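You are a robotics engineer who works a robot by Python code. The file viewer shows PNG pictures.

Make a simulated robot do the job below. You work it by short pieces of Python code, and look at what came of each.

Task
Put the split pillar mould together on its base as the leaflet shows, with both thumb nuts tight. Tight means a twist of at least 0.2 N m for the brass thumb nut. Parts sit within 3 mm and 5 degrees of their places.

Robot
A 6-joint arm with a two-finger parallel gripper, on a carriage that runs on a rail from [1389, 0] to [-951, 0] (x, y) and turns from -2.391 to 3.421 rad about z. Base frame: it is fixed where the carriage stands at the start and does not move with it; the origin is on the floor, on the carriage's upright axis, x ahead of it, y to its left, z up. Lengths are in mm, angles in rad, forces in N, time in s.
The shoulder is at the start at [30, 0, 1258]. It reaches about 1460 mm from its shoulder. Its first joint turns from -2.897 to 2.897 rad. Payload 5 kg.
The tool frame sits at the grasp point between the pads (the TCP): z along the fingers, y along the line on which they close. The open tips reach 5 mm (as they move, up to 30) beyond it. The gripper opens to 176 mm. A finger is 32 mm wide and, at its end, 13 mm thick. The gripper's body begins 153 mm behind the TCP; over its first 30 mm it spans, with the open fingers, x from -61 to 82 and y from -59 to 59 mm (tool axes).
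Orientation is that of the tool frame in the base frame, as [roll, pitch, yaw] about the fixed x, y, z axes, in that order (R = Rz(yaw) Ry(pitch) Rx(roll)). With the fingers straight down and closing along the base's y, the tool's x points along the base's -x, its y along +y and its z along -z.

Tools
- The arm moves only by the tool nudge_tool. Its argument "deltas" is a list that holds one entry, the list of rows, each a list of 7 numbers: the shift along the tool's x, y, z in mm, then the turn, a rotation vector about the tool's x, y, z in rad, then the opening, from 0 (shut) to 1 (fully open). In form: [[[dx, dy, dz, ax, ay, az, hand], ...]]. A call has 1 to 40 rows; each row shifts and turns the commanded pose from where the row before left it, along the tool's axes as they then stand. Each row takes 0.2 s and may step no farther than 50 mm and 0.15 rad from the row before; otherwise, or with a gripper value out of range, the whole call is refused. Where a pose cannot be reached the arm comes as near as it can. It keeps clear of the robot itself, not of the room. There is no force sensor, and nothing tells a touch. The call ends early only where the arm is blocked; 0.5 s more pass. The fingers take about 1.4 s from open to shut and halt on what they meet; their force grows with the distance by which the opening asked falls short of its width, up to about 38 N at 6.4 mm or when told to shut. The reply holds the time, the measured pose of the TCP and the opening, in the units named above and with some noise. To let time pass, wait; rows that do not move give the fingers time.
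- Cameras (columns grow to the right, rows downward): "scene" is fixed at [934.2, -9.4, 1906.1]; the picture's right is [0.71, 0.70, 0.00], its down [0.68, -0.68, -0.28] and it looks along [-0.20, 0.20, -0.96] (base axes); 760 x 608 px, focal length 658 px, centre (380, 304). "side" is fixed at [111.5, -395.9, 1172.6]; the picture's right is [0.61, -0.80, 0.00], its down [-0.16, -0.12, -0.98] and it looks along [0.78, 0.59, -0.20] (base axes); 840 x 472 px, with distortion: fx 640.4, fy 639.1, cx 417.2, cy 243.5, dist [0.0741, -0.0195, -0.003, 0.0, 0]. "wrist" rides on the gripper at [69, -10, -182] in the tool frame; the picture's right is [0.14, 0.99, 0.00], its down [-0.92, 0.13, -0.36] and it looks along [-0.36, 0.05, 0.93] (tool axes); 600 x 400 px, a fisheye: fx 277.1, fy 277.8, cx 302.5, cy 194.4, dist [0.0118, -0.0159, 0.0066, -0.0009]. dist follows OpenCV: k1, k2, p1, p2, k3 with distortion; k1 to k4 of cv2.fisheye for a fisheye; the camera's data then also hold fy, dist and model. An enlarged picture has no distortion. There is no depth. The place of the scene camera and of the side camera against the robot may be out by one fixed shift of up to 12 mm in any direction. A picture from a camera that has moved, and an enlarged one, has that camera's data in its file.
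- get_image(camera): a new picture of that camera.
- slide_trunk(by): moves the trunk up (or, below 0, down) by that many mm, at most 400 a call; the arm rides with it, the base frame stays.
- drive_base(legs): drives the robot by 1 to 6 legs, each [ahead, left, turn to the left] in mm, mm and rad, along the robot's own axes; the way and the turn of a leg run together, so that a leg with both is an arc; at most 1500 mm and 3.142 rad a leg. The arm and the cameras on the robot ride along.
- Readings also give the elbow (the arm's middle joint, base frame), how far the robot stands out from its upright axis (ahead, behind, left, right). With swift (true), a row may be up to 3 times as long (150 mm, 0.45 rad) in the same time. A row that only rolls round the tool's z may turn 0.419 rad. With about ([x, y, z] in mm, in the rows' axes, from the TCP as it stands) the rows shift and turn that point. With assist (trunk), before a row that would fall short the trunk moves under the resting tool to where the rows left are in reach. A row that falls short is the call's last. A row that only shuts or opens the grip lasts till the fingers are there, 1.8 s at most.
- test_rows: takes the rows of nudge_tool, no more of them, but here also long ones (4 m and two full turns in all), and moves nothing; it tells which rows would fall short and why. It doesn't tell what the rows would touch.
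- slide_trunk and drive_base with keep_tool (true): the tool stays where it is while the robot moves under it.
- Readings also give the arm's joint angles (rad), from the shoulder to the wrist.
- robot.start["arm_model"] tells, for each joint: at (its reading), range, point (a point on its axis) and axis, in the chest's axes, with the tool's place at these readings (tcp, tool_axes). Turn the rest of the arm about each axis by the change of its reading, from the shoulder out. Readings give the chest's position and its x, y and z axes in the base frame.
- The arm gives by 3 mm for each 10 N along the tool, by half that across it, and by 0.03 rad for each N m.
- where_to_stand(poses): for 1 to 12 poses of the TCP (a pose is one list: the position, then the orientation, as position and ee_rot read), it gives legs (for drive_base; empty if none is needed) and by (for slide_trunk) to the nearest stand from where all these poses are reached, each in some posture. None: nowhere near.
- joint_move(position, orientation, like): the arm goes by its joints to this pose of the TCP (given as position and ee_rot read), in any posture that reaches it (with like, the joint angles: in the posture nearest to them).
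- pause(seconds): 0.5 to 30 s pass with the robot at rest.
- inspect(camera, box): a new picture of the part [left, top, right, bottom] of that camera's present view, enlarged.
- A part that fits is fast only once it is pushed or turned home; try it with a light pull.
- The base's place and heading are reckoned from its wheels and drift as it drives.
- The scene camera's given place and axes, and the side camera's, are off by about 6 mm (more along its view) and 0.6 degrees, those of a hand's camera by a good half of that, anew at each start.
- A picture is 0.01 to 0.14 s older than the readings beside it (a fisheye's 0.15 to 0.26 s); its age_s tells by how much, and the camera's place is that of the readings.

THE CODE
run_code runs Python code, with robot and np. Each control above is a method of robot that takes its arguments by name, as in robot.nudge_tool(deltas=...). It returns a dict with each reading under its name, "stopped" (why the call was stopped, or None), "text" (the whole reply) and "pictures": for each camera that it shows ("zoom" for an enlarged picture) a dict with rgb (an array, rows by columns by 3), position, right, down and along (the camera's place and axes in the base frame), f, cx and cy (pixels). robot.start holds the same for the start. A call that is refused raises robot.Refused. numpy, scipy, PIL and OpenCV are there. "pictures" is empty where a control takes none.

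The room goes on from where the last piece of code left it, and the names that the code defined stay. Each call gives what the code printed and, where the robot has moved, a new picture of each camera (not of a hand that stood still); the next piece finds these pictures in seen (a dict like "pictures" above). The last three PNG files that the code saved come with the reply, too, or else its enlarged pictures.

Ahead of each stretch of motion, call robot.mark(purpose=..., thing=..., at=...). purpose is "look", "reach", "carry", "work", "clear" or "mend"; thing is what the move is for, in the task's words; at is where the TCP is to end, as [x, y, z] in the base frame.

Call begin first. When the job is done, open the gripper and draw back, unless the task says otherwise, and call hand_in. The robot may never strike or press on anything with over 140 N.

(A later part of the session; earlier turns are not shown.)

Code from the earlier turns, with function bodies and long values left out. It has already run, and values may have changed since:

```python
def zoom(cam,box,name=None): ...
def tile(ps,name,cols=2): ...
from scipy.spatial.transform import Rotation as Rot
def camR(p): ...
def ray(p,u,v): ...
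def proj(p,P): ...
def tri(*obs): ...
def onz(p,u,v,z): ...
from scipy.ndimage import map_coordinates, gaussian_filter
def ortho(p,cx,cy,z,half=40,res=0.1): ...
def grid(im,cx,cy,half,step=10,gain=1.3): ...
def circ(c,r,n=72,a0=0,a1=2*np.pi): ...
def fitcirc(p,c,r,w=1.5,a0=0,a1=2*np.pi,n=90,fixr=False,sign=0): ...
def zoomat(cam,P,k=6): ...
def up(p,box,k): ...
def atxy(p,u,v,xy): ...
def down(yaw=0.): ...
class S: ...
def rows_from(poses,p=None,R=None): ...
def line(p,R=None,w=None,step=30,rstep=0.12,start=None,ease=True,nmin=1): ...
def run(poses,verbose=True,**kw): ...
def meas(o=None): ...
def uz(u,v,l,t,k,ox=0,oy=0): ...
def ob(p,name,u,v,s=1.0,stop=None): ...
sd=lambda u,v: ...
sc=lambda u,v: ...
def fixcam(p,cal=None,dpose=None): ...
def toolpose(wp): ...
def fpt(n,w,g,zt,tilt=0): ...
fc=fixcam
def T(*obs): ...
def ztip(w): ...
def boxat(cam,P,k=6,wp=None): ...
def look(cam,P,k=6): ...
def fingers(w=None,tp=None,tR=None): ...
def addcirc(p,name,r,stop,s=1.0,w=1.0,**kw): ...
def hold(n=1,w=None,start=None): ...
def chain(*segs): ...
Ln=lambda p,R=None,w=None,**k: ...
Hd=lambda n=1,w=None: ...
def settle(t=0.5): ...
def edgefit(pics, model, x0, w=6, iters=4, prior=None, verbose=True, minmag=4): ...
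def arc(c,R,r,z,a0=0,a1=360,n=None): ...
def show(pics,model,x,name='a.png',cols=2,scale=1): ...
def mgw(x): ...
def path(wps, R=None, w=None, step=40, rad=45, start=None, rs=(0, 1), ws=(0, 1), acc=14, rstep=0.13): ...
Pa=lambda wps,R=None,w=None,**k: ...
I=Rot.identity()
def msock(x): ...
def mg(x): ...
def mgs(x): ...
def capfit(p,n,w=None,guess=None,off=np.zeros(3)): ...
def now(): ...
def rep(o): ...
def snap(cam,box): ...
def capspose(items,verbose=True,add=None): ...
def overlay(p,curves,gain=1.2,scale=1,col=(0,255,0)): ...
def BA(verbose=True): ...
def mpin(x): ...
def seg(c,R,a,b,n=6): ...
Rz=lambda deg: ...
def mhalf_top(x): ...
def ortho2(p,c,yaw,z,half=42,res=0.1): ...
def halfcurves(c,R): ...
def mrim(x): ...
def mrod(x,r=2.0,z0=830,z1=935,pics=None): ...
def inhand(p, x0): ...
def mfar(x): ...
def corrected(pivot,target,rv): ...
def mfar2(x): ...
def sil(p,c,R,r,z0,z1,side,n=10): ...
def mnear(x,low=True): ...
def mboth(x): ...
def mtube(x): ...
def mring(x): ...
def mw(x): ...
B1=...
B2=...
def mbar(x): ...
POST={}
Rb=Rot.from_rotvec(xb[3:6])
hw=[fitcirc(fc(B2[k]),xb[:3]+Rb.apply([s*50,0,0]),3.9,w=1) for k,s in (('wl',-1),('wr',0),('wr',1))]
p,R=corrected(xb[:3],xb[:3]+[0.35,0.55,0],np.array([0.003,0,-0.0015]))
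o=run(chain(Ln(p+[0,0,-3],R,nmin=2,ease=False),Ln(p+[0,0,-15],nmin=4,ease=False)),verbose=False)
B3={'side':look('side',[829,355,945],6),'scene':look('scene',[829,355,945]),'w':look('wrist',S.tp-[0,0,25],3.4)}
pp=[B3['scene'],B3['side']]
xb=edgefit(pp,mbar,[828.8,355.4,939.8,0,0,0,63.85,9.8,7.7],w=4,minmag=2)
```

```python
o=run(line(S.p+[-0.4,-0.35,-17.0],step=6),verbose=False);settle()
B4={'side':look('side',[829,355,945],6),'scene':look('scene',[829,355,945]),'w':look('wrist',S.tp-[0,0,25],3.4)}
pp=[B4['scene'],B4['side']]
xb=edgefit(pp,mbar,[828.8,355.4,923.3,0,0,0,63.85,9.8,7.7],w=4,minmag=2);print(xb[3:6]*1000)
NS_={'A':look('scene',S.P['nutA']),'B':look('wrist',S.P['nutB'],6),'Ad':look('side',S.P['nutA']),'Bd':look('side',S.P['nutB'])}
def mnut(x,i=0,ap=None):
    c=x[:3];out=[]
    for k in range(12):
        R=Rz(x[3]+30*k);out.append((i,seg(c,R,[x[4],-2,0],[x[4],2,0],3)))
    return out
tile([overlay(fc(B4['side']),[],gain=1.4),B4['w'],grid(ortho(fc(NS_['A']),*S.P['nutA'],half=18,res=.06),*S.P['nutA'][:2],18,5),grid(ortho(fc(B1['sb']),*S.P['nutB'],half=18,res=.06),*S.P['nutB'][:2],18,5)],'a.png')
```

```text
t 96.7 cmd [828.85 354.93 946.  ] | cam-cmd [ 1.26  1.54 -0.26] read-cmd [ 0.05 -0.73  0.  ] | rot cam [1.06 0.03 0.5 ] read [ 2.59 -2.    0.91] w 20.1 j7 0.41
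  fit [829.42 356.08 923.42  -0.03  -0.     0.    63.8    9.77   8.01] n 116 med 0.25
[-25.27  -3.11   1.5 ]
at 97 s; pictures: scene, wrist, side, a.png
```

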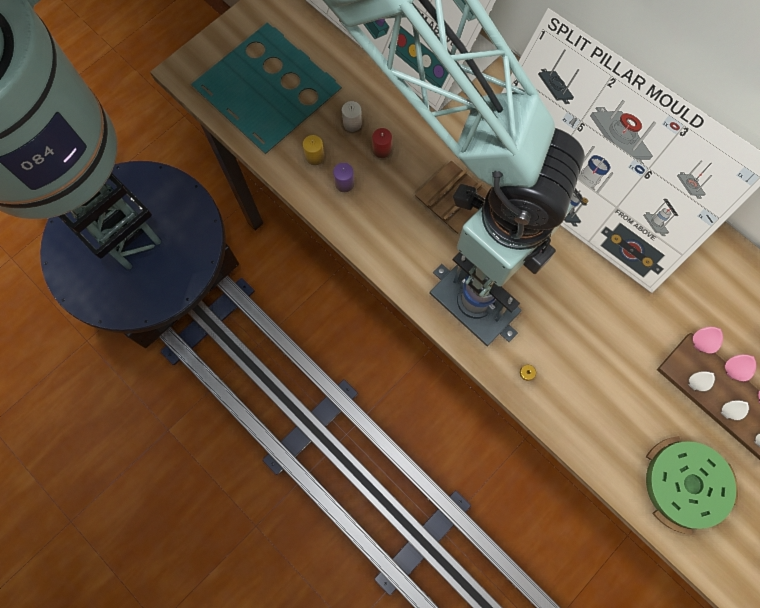

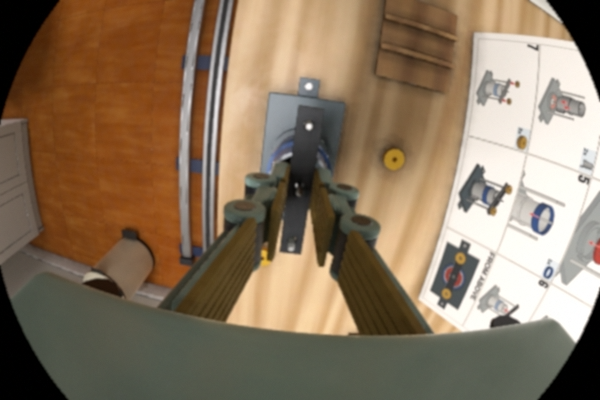

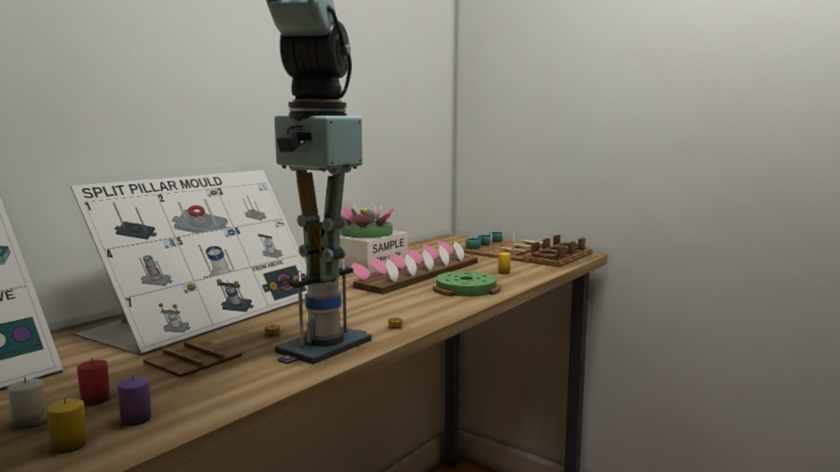

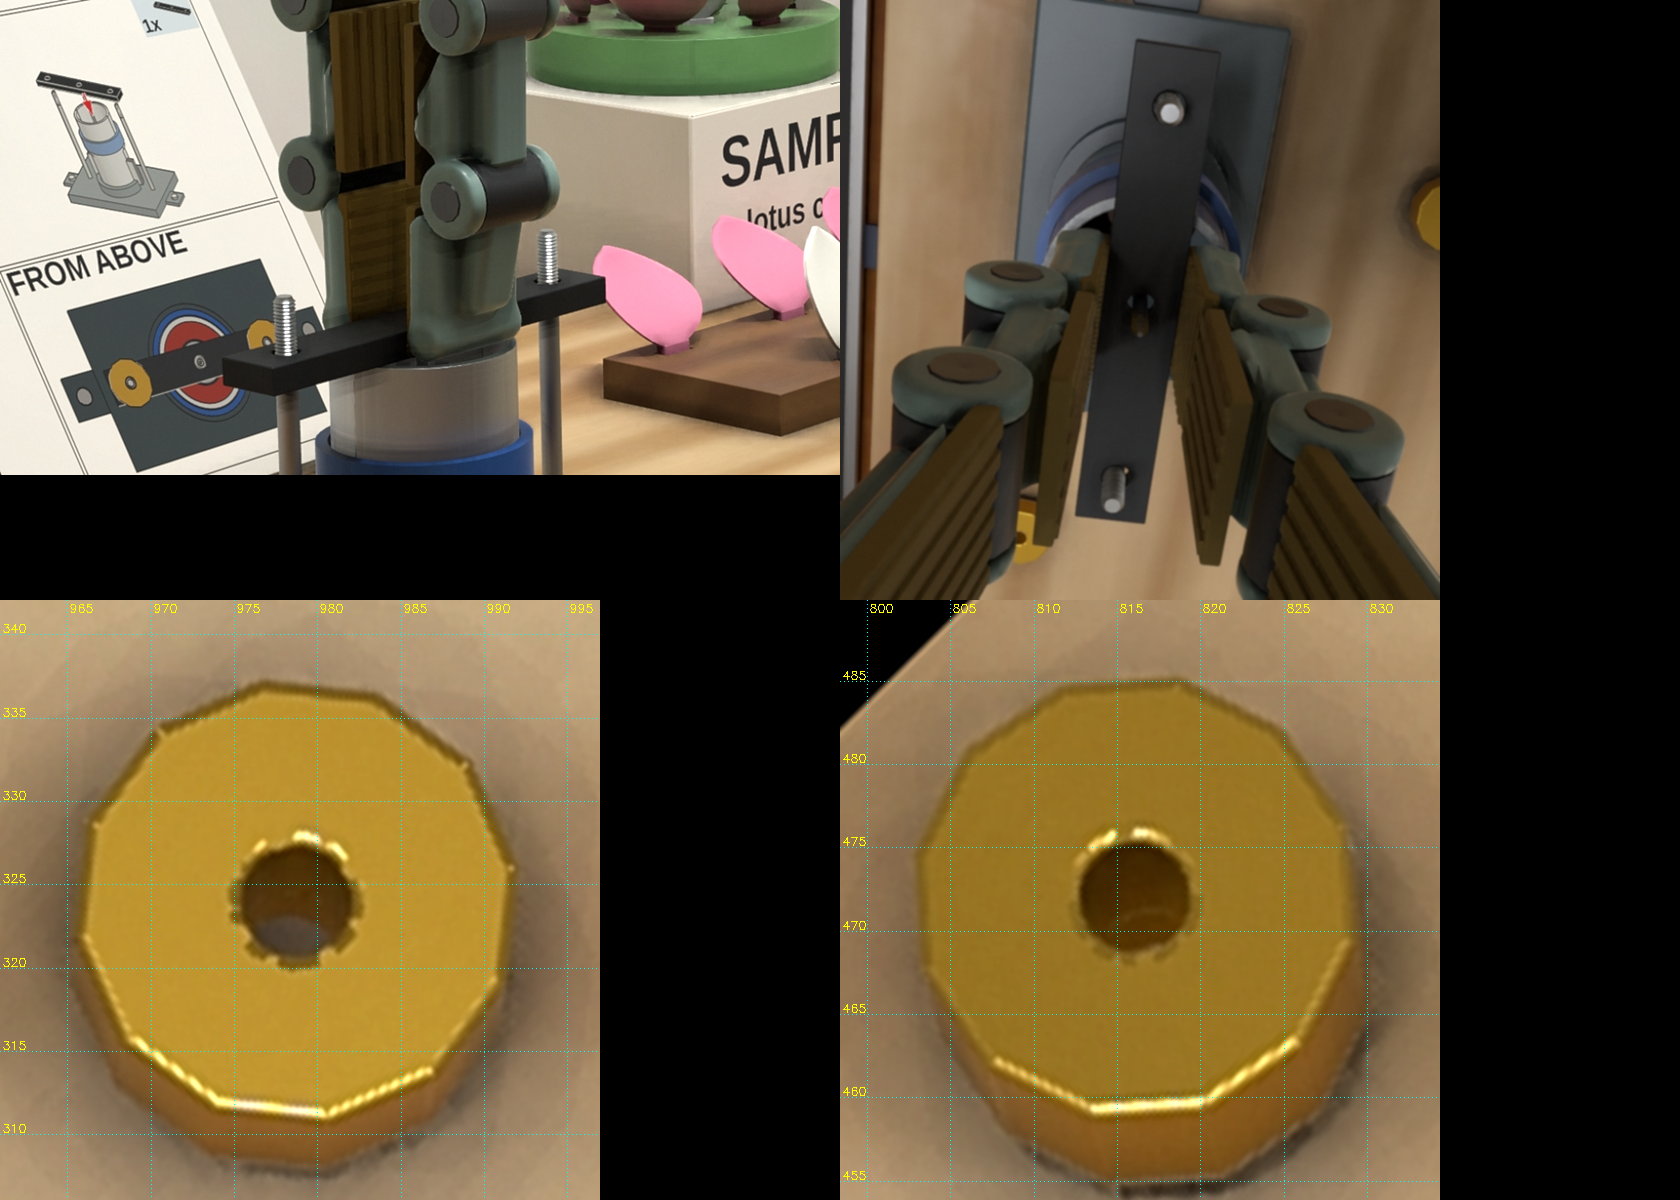

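```python
nB=np.array([816.0,472.0,813.6]);nA=np.array([978.8,324.1,813.6])
robot.mark(purpose='clear',thing='black bar',at=[828.9,355,990])
o=run(hold(1,30),verbose=False)
gn=np.r_[nB[:2]+[0,-0.5],835.8]
robot.mark(purpose='reach',thing='brass thumb nut',at=list(map(float,gn)))
o=run(path([[828.9,355,995],[gn[0],gn[1],985],gn],R=down(np.radians(93.75)),w=40,rs=(0.12,0.88),ws=(0.2,0.7),rad=35,rstep=0.148),verbose=False);settle()
N1={'side':look('side',S.tp-[0,0,10],6),'w':look('wrist',nB,5),'scene':look('scene',nB),'sb':look('scene',[829,356,880]),'sw':look('side',[829,356,885],4.5)}
P=capspose([(N1['scene'],('L',1,-1)),(N1['scene'],('L',1,1)),(N1['side'],('L',1,-1)),(N1['side'],('L',1,1))],add='N1')
xw=edgefit([N1['w']],mnut,[*nB,3.75,13],w=6,prior=[3,3,.1,10,.5])
print('nut in tool: wrist',S.tR.inv().apply(xw[:3]-S.tp),'fixed',None if P is None else S.tR.inv().apply(nB-P))
tile([overlay(fc(N1['side']),fingers()),overlay(fc(N1['w']),[P_ for j,P_ in mnut(xw)]),N1['sw'],N1['sb']],'a.png')
```

```text
t 103.3 cmd [816.  471.5 835.8] | cam-cmd [ 1.07  1.66 -0.16] read-cmd [ 0.5 -0.3 -1. ] | rot cam [ 1.4  -3.77  1.75] read [-1.69 -4.72  2.35] w 39.6 j7 -1.093
  caps pos [815.85 471.89 835.69] -cmd [-0.15  0.39 -0.11] dw -0.16 res [-0.   -0.07  0.03 -0.35  0.22  0.2   0.19 -0.04]
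  fit [816.4  472.22 813.6    3.61  12.87] n 41 med 0.15
nut in tool: wrist [-0.45 -0.06 21.97] fixed [-0.11 -0.1  22.09]
at 103 s; pictures: scene, wrist, side, a.png
```

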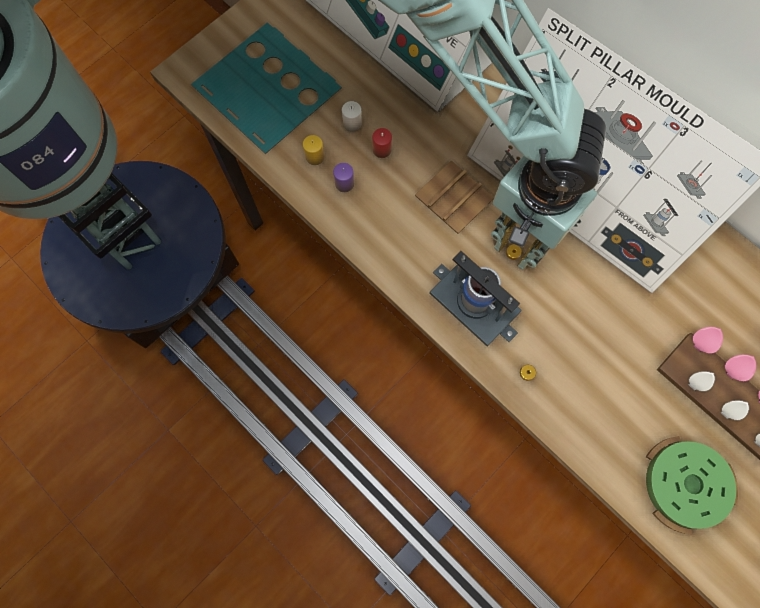

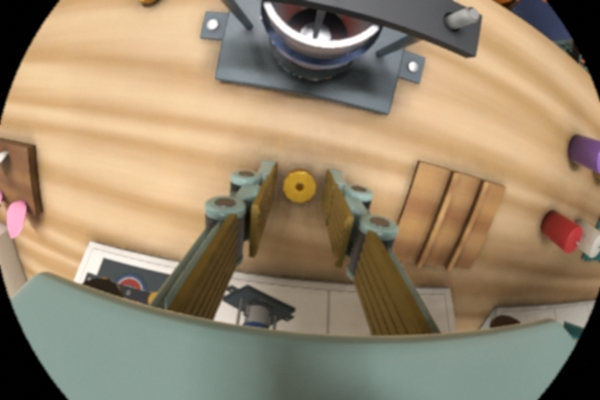

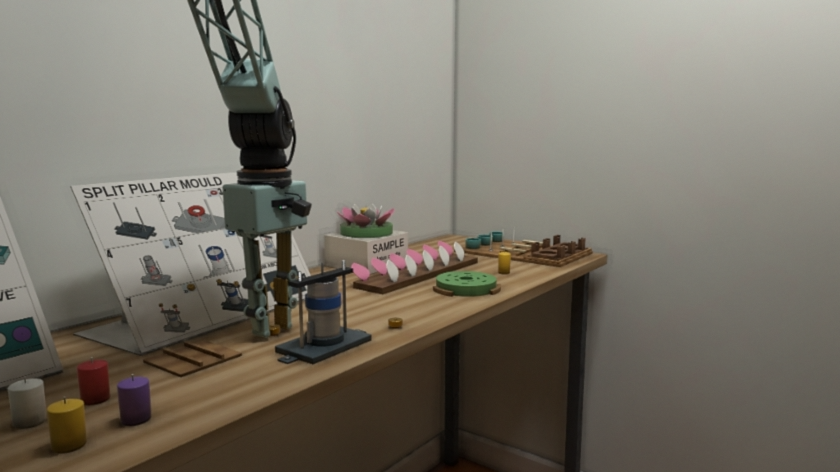

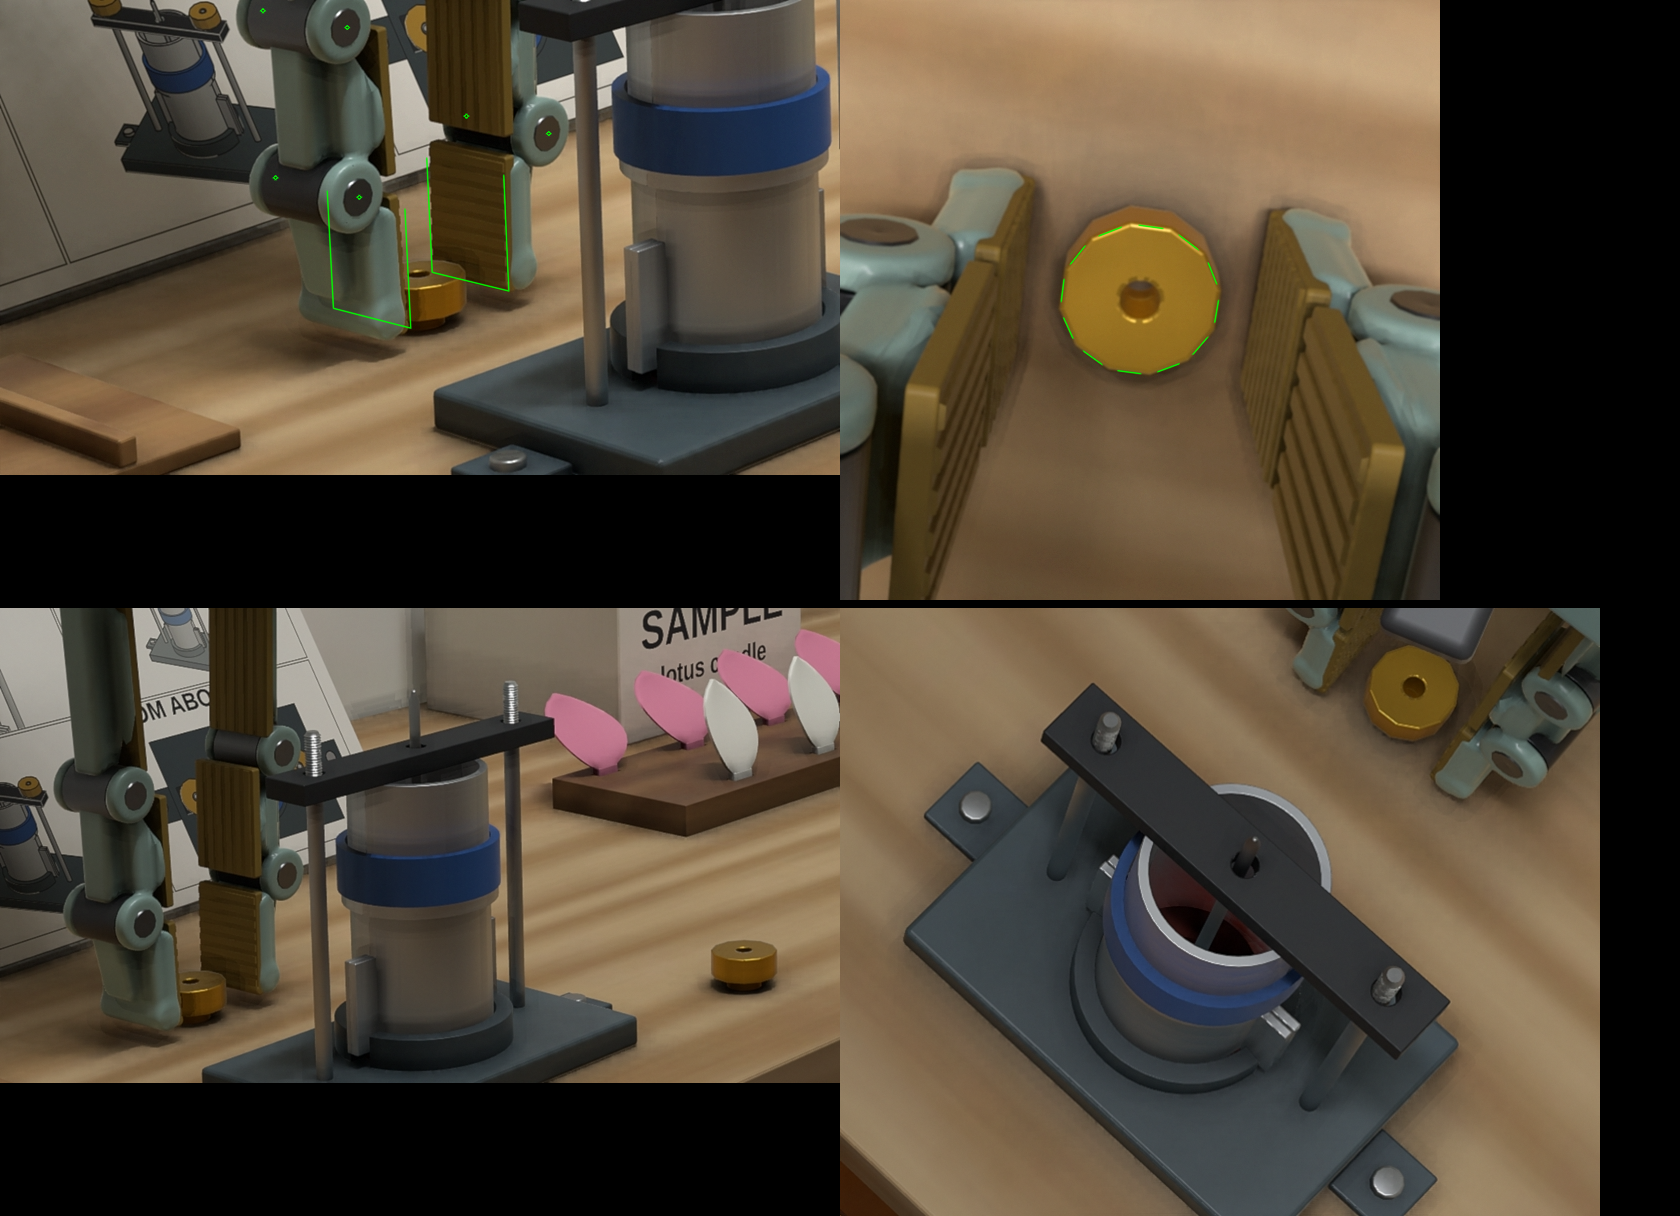

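```python
o=run(chain(Ln(S.p+S.R.apply([-0.2,0,0]),w=33,nmin=1),Hd(1,22.6),Hd(1)),verbose=False);rep(o)
PL=np.array([778.85,355.3]);PR=np.array([878.7,355.3])
robot.mark(purpose='carry',thing='brass thumb nut',at=[778.85,355.3,973])
o=run(path([[814,468,1005],[PL[0],PL[1]-.3,1005],[PL[0],PL[1]-.3,978]],R=down(np.radians(188)),rs=(0.08,0.9),rad=45,rstep=0.148,acc=10),verbose=False);settle()
N2={'side':look('side',[779,355,950],6),'w':look('wrist',S.tp-[0,0,22],6),'scene':look('scene',[779,355,950])}
tile([overlay(fc(N2[k]),[],gain=1.4) for k in ('side','w','scene')],'a.png')
```

```text
t 104.4 cmd [815.99 471.7  835.8 ] | cam-cmd [ 1.05  1.43 -0.16] read-cmd [ 0.41 -0.5  -1.  ] | rot cam [ 1.27 -3.05  1.73] read [-1.76 -3.72  2.35] w 25.3 j7 -1.093
t 110.3 cmd [778.85 355.   978.  ] | cam-cmd [-0.95  0.68 -1.08] read-cmd [-1.05  0.3  -0.4 ] | rot cam [-0.37  4.62  1.87] read [-2.28  4.73  3.38] w 25.3 j7 -2.843
at 110 s; pictures: scene, wrist, side, a.png
```

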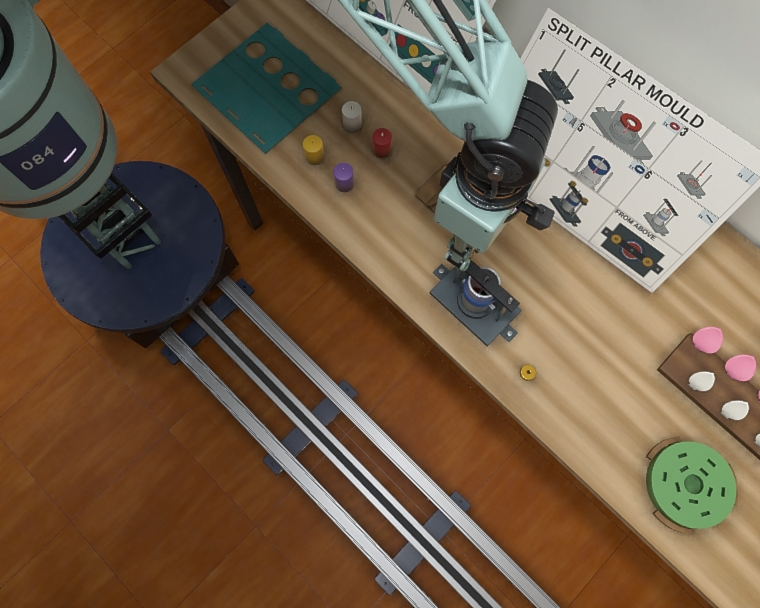

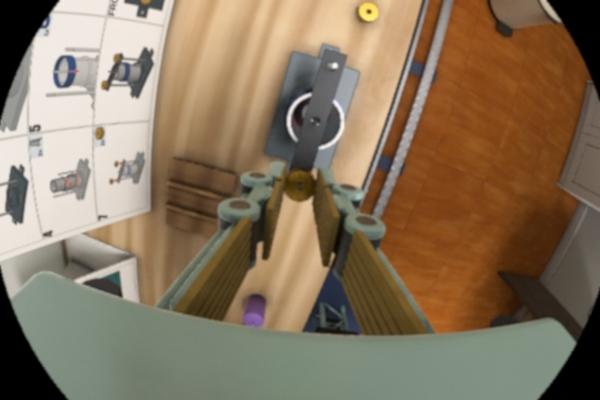

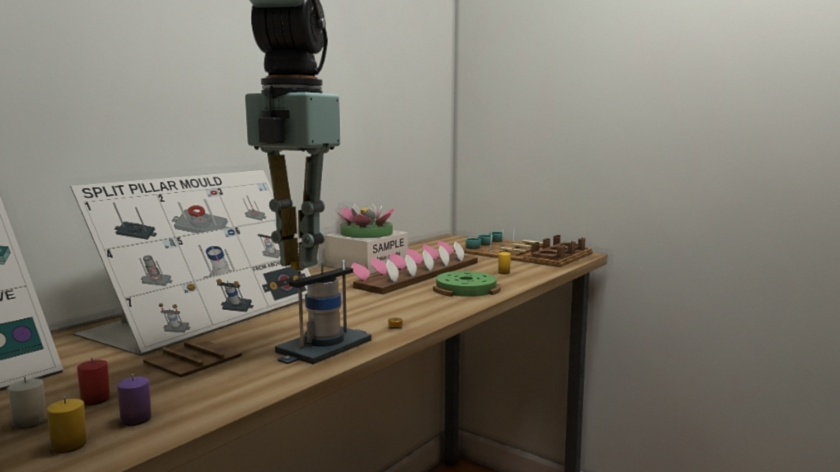

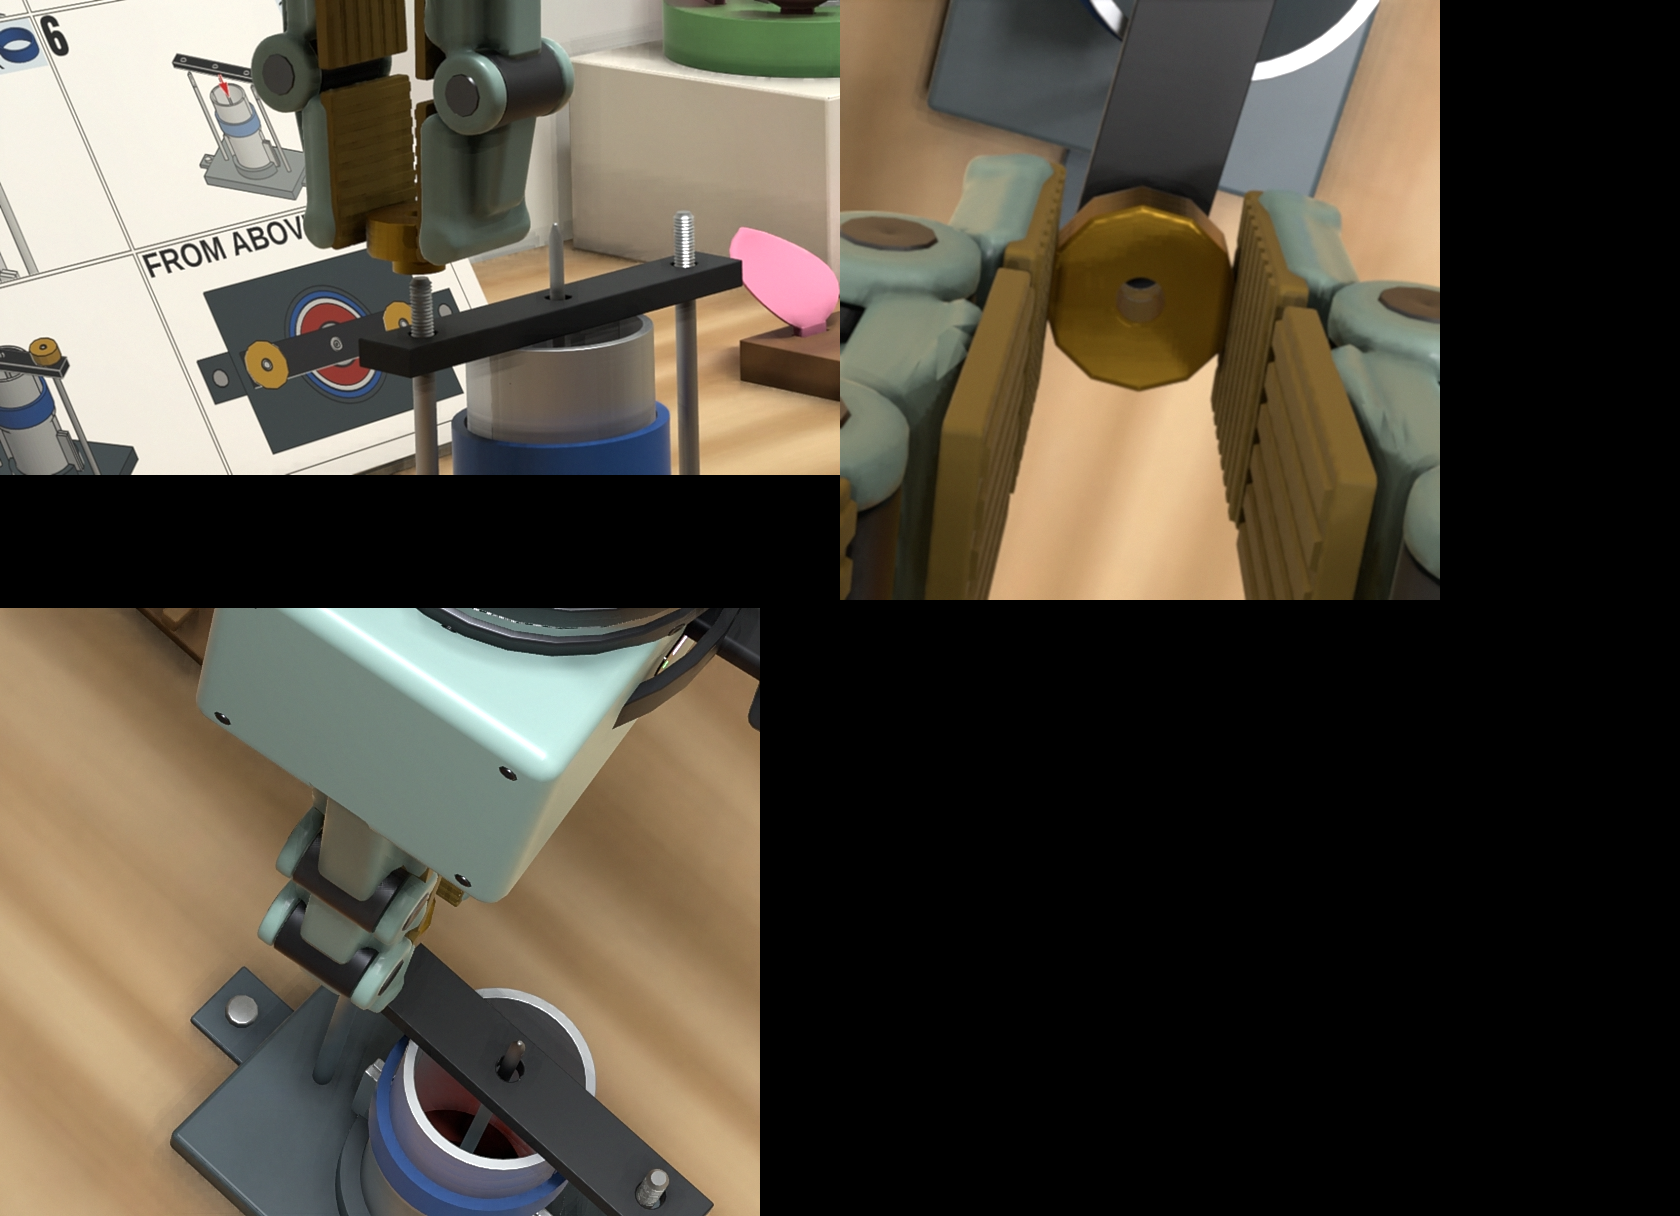

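```python
def nutinhand(p,z=22.0):
    best=None
    for a0 in (0,10,20):
        def m(x):
            c=p['tp']+p['tR'].apply([x[0],x[1],z]);out=[]
            for k in range(12):
                ang=x[2]+30*k
                if abs(np.sin(np.radians(a0+30*k)))>0.93: continue
                out.append((0,seg(c,p['tR']*Rz(ang),[x[3],-2,0],[x[3],2,0],4)))
            return out
        x=edgefit([p],m,[0,0,a0,12.87],w=5,prior=[3,3,30,.1],verbose=False,minmag=2)
        g=gaussian_filter(p['rgb'].astype(float).sum(2),1);gy,gx=np.gradient(g);mag=np.hypot(gx,gy)
        uv=np.concatenate([proj(fc(p),P_) for j,P_ in m(x)]);sc_=np.mean(np.sqrt(map_coordinates(mag,[uv[:,1],uv[:,0]],order=1)))
        if best is None or sc_>best[0]: best=(sc_,x,m)
    print('  nut in tool',best[1],'score',round(best[0],2));return best[1],best[2]
xn,m=nutinhand(N2['w'])
P=capspose([(N2['scene'],('L',1,1)),(N2['scene'],('U',1,1)),(N2['side'],('L',-1,-1)),(N2['side'],('L',-1,1)),(N2['w'],('L',1,1)),(N2['w'],('L',1,-1))],add='N2')
print('nut bottom est',P+S.tR.apply([xn[0],xn[1],37.1]))
def mboss(x):
    d=PL-fc(N2['side'])['position'][:2];d/=np.linalg.norm(d);c=np.r_[PL+x[0]*np.array([d[1],-d[0]]),x[1]]
    return [(0,sil(N2['side'],c,I,x[2],.5,2.5,1,4)),(0,sil(N2['side'],c,I,x[2],.5,2.5,-1,4)),(0,arc(c,I,x[2],0,165,290,12))]
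xs_=edgefit([N2['side']],mboss,[0,940.8,7],w=5,minmag=3)
N2['wp']=look('wrist',[860,355,940],6)
print('postR in wrist',fitcirc(fc(N2['wp']),POST['R'],1.8,w=1.5)[0]-POST['R'],' tp',S.tp)
tile([overlay(fc(N2['side']),[P_ for j,P_ in mboss(xs_)],gain=1.5,scale=5)[950:1650,1700:2500],overlay(fc(N2['w']),[P_ for j,P_ in m(xn)],gain=1.4),overlay(fc(N2['wp']),[POST['R'][None]])],'a.png')
```

```text
nut in tool [ 0.19 -0.02  7.89 12.79] score 6.08
   skip scene ('L', 1, 1) 6.17 0.43
   skip wrist ('L', 1, 1) 4.45 0.3
  caps pos [778.43 355.13 978.04] -cmd [-0.42  0.13  0.04] dw -0.8 res [ 0.01 -0.26  0.18  0.07  0.08  0.04 -0.31  0.05]
nut bottom est [778.51 355.15 940.94]
  fit [ -0.26 941.04   6.99] n 18 med 0.01
postR in wrist [-0.05 -0.46  0.  ]  tp [778.45 355.2  977.7 ]
at 110 s; pictures: a.png
```

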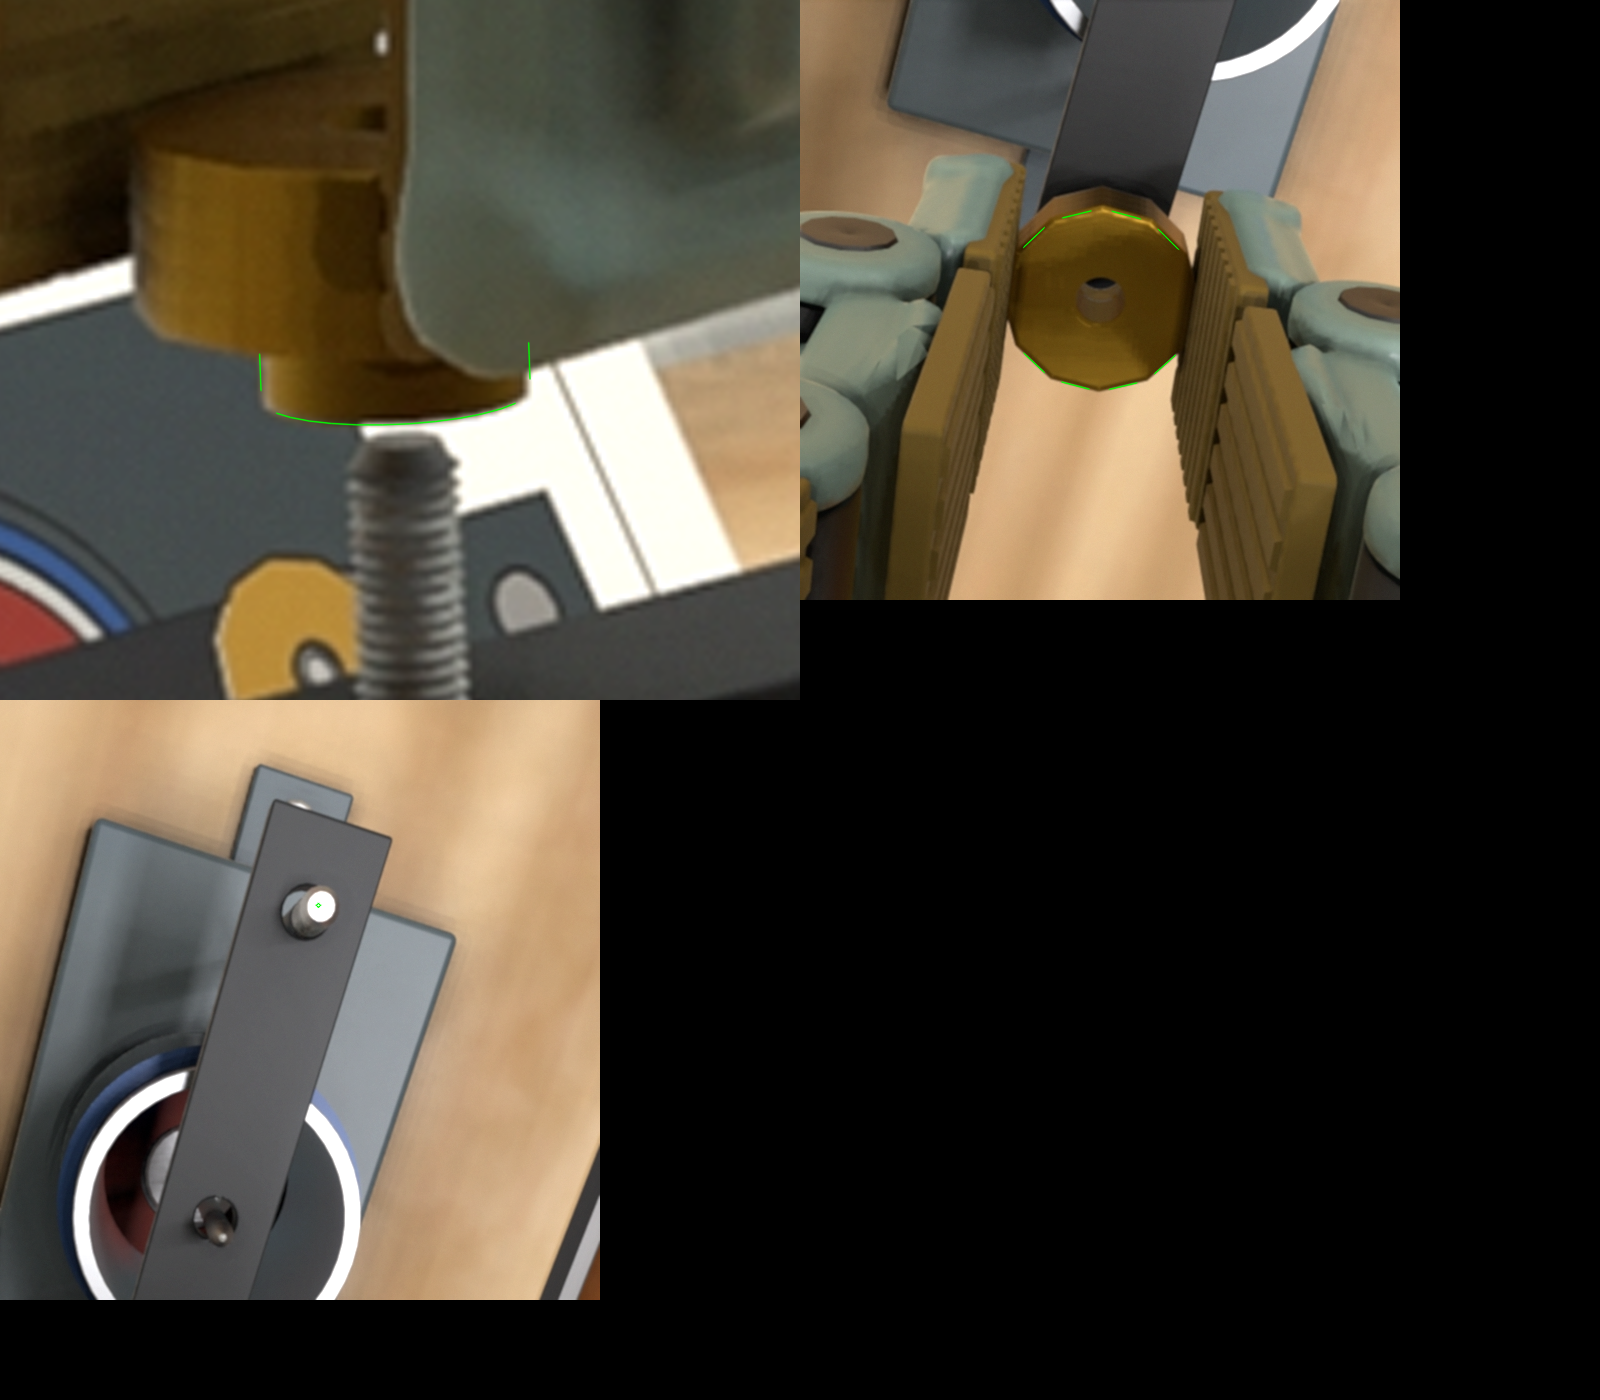

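```python
p=S.p+[0.35,0.1,0]
o=run(chain(Ln(p+[0,0,-2],nmin=1,ease=False),Ln(p+[0,0,-6],nmin=3,ease=False)),verbose=False);settle()
def nutlook(Pxy,z0,img=True):
    sd_=look('side',[Pxy[0],Pxy[1],945],6);w_=look('wrist',S.tp-[0,0,22],6)
    yaw=S.R.apply([1,0,0]);sx=1 if np.dot(yaw[:2],[-.69,-.72])>0 else -1
    P=capspose([(sd_,('L',sx,-1)),(sd_,('L',sx,1))])
    return sd_,w_,P
def crop(p,P,half=80,k=5,gain=1.5,curves=[]):
    u,v=proj(fc(p),P)[0];im=overlay(fc(p),curves,gain=gain,scale=k)
    l,t=int(max(0,(u-half)*k)),int(max(0,(v-half*.8)*k));return im[t:t+int(1.6*half*k),l:l+2*half*k]
sd_,w_,P=nutlook(PL,935)
N2['side']=sd_
xs_=edgefit([sd_],mboss,[0,935.5,7],w=8,minmag=3,prior=[3,5,.1])
xn,m=nutinhand(w_)
tile([crop(sd_,[*PL,938],curves=[P_ for j,P_ in mboss(xs_)]),w_],'a.png')
```

```text
t 111.9 cmd [779.2 355.1 972. ] | cam-cmd [-1.09  1.15 -0.13] read-cmd [ 0.3 -0.3  0.6] | rot cam [2.84 1.87 2.21] read [3.42 1.49 0.37] w 25.3 j7 -2.847
  caps pos [778.99 355.59 972.44] -cmd [-0.21  0.49  0.44] dw -0.56 res [-0.2   0.21  0.21 -0.18]
  fit [ -0.19 935.65   7.01] n 21 med 0.12
  nut in tool [ 0.16  0.08  7.64 12.77] score 6.19
at 112 s; pictures: scene, wrist, side, a.png
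```

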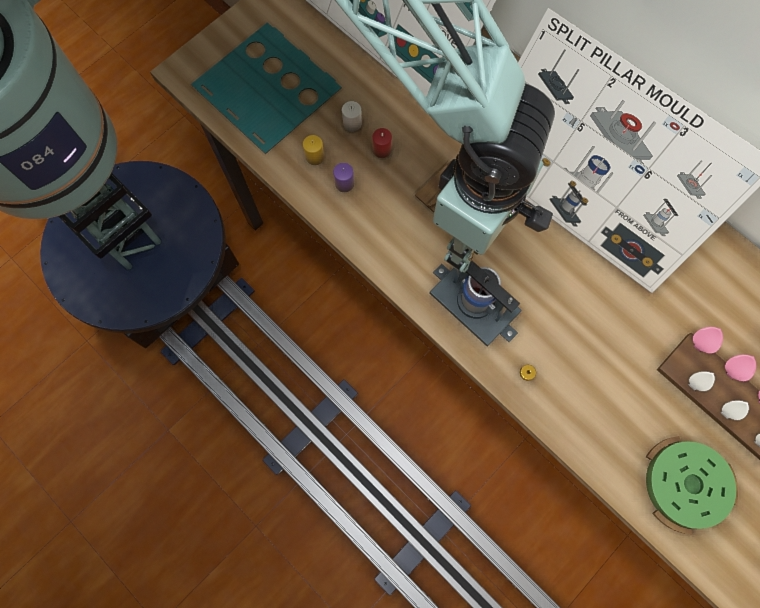

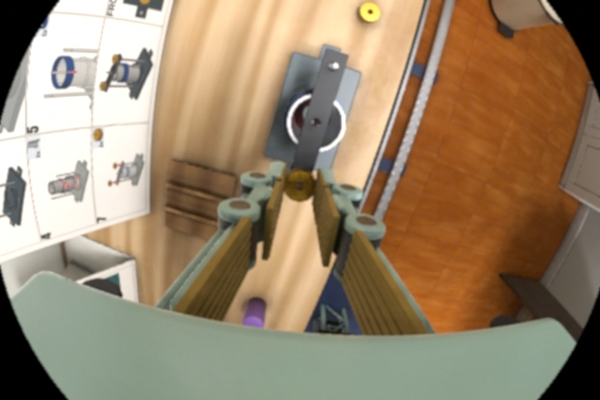

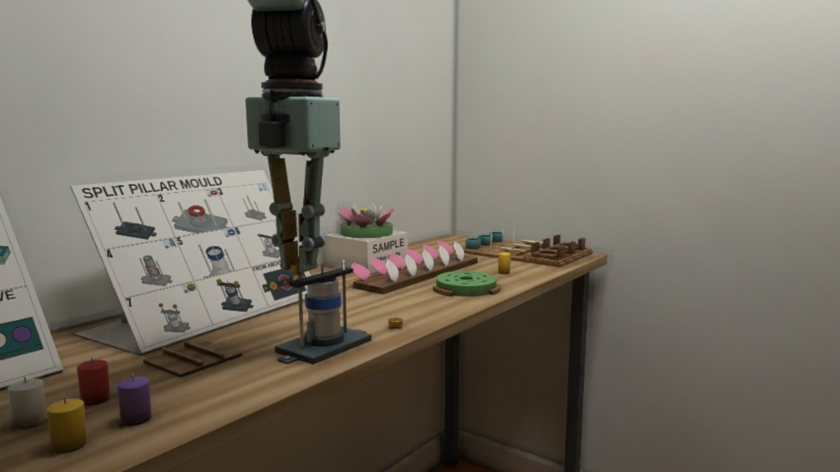

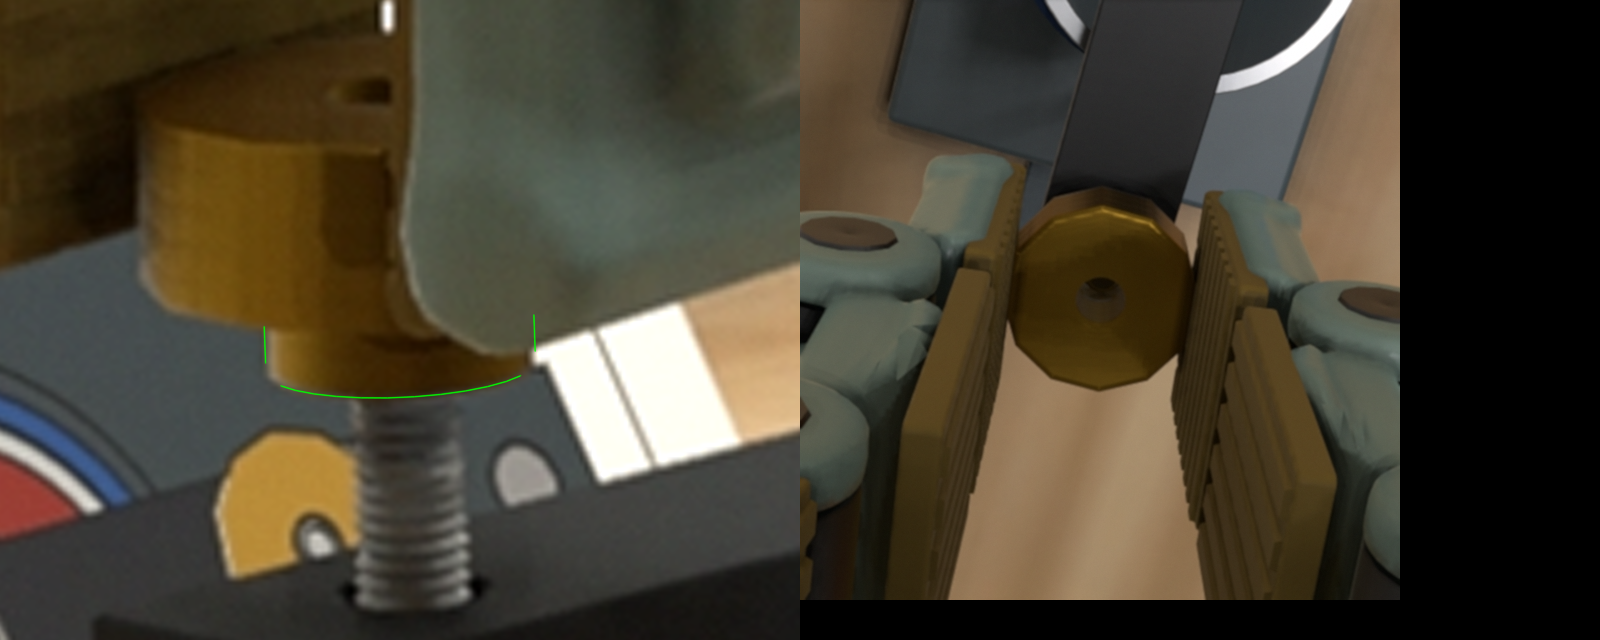

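```python
o=run(line(S.p+[0,-0.15,-3],nmin=3,ease=False),verbose=False);settle()
def bossz(sd_,Pxy,z0):
    d=Pxy-fc(sd_)['position'][:2];d/=np.linalg.norm(d)
    g=[gaussian_filter(sd_['rgb'][...,k].astype(float),0.8) for k in range(3)]
    def mb(x):
        c=np.r_[Pxy+x[0]*np.array([d[1],-d[0]]),x[1]]
        return [(0,sil(sd_,c,I,7,.5,2,1,4)),(0,sil(sd_,c,I,7,.5,2,-1,4)),(0,arc(c,I,7,0,165,290,12))]
    x=edgefit([sd_],mb,[0,z0],w=7,minmag=2,prior=[1,5]);return x,[P_ for j,P_ in mb(x)]
sd_,w_,P=nutlook(PL,935)
xs_,cs=bossz(sd_,PL,P[2]-36.8)
xn,m=nutinhand(w_)
tile([crop(sd_,[*PL,936],curves=cs),w_],'a.png')
```

```text
t 113.2 cmd [779.2  354.95 969.  ] | cam-cmd [-0.05  2.22  0.56] read-cmd [-0.4  -0.55  0.7 ] | rot cam [4.09 0.55 2.31] read [3.42 1.49 2.37] w 25.3 j7 -2.847
  caps pos [779.01 355.59 969.37] -cmd [-0.19  0.64  0.37] dw -0.56 res [-0.22  0.32  0.23 -0.3 ]
  fit [ -0.08 932.59] n 19 med 0.08
  nut in tool [ 0.15  0.05  7.69 12.76] score 6.1
at 113 s; pictures: scene, wrist, side, a.png
```

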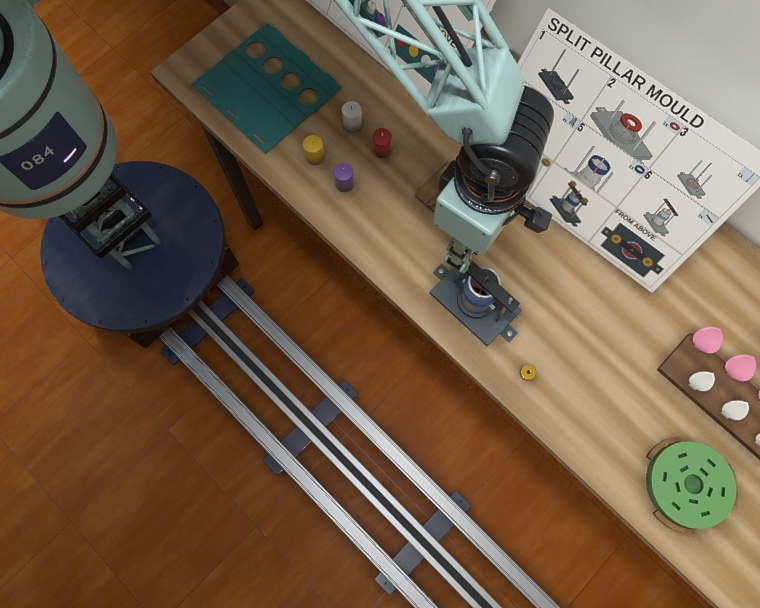

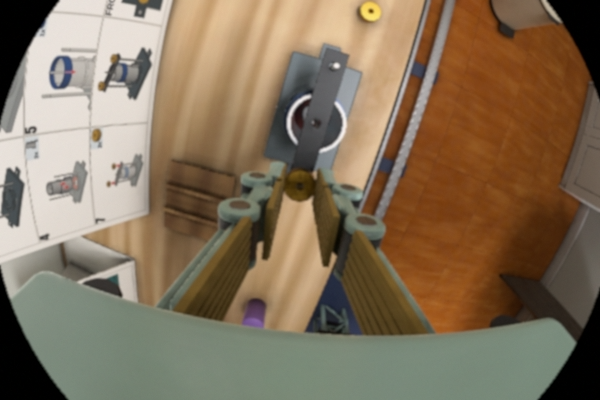

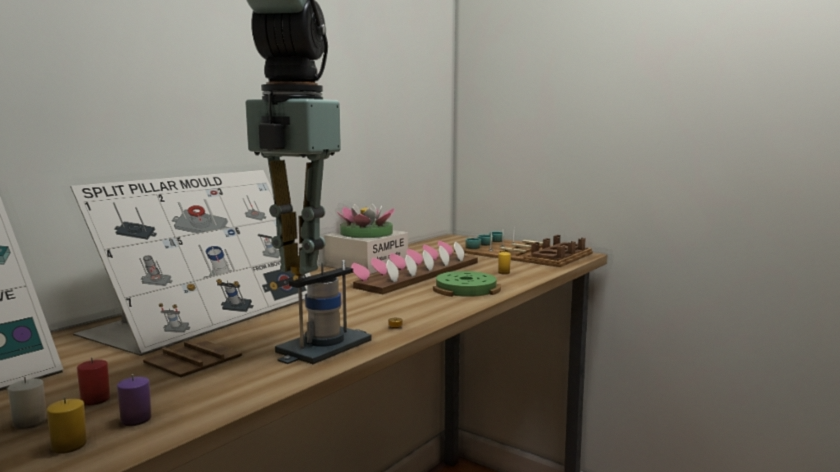

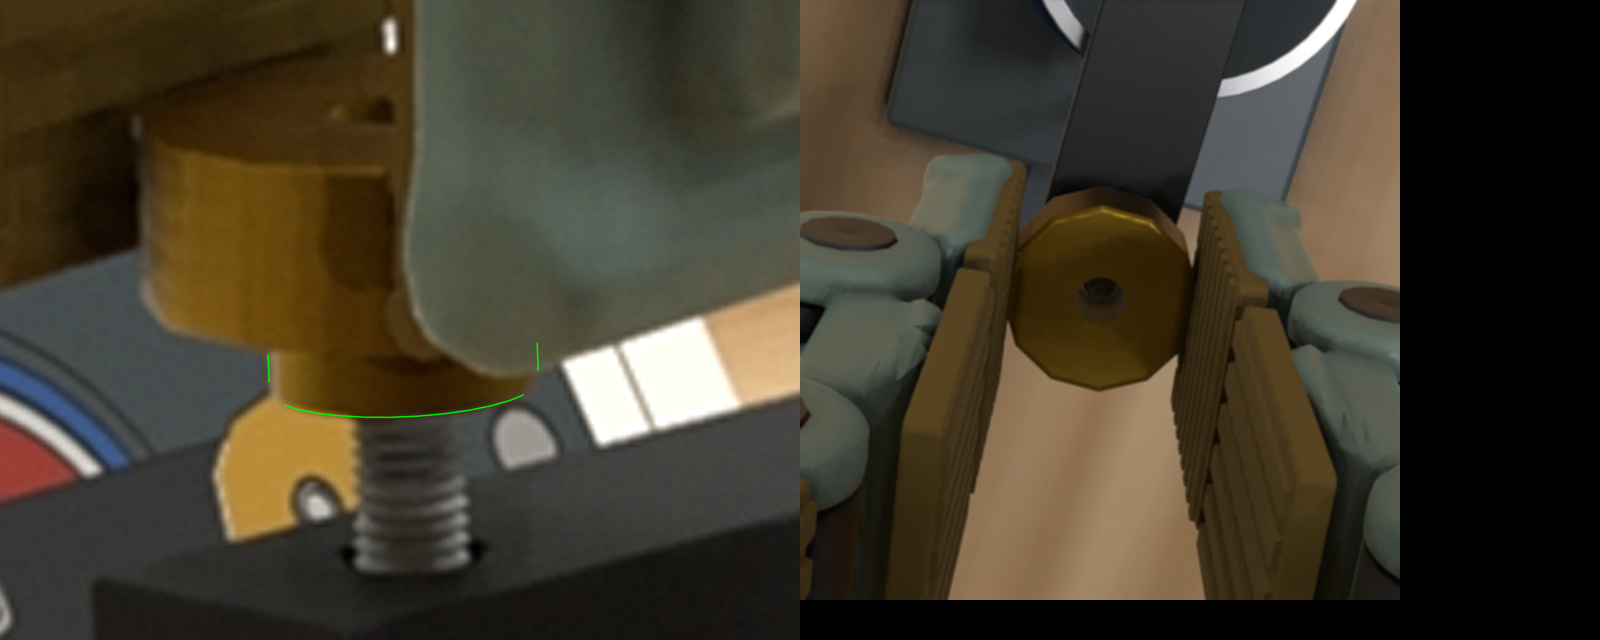

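```python
o=run(line(S.p+[0,-0.1,-4.5],nmin=3,ease=False),verbose=False);settle()
sd_,w_,P=nutlook(PL,935)
xs_,cs=bossz(sd_,PL,P[2]-36.8)
xn,m=nutinhand(w_)
tile([crop(sd_,[*PL,932],curves=cs),w_],'a.png')
```

```text
t 114.6 cmd [779.2  354.85 964.5 ] | cam-cmd [-1.41  0.62 -0.98] read-cmd [-0.6  -0.25 -0.1 ] | rot cam [1.66 0.8  1.64] read [3.42 1.49 0.37] w 25.3 j7 -2.847
  caps pos [778.76 355.14 964.3 ] -cmd [-0.44  0.29 -0.2 ] dw -0.56 res [-0.21  0.23  0.22 -0.22]
  fit [  0.2  927.24] n 20 med 0.21
  nut in tool [ 0.02  0.06  7.7  12.74] score 6.08
at 115 s; pictures: scene, wrist, side, a.png
```

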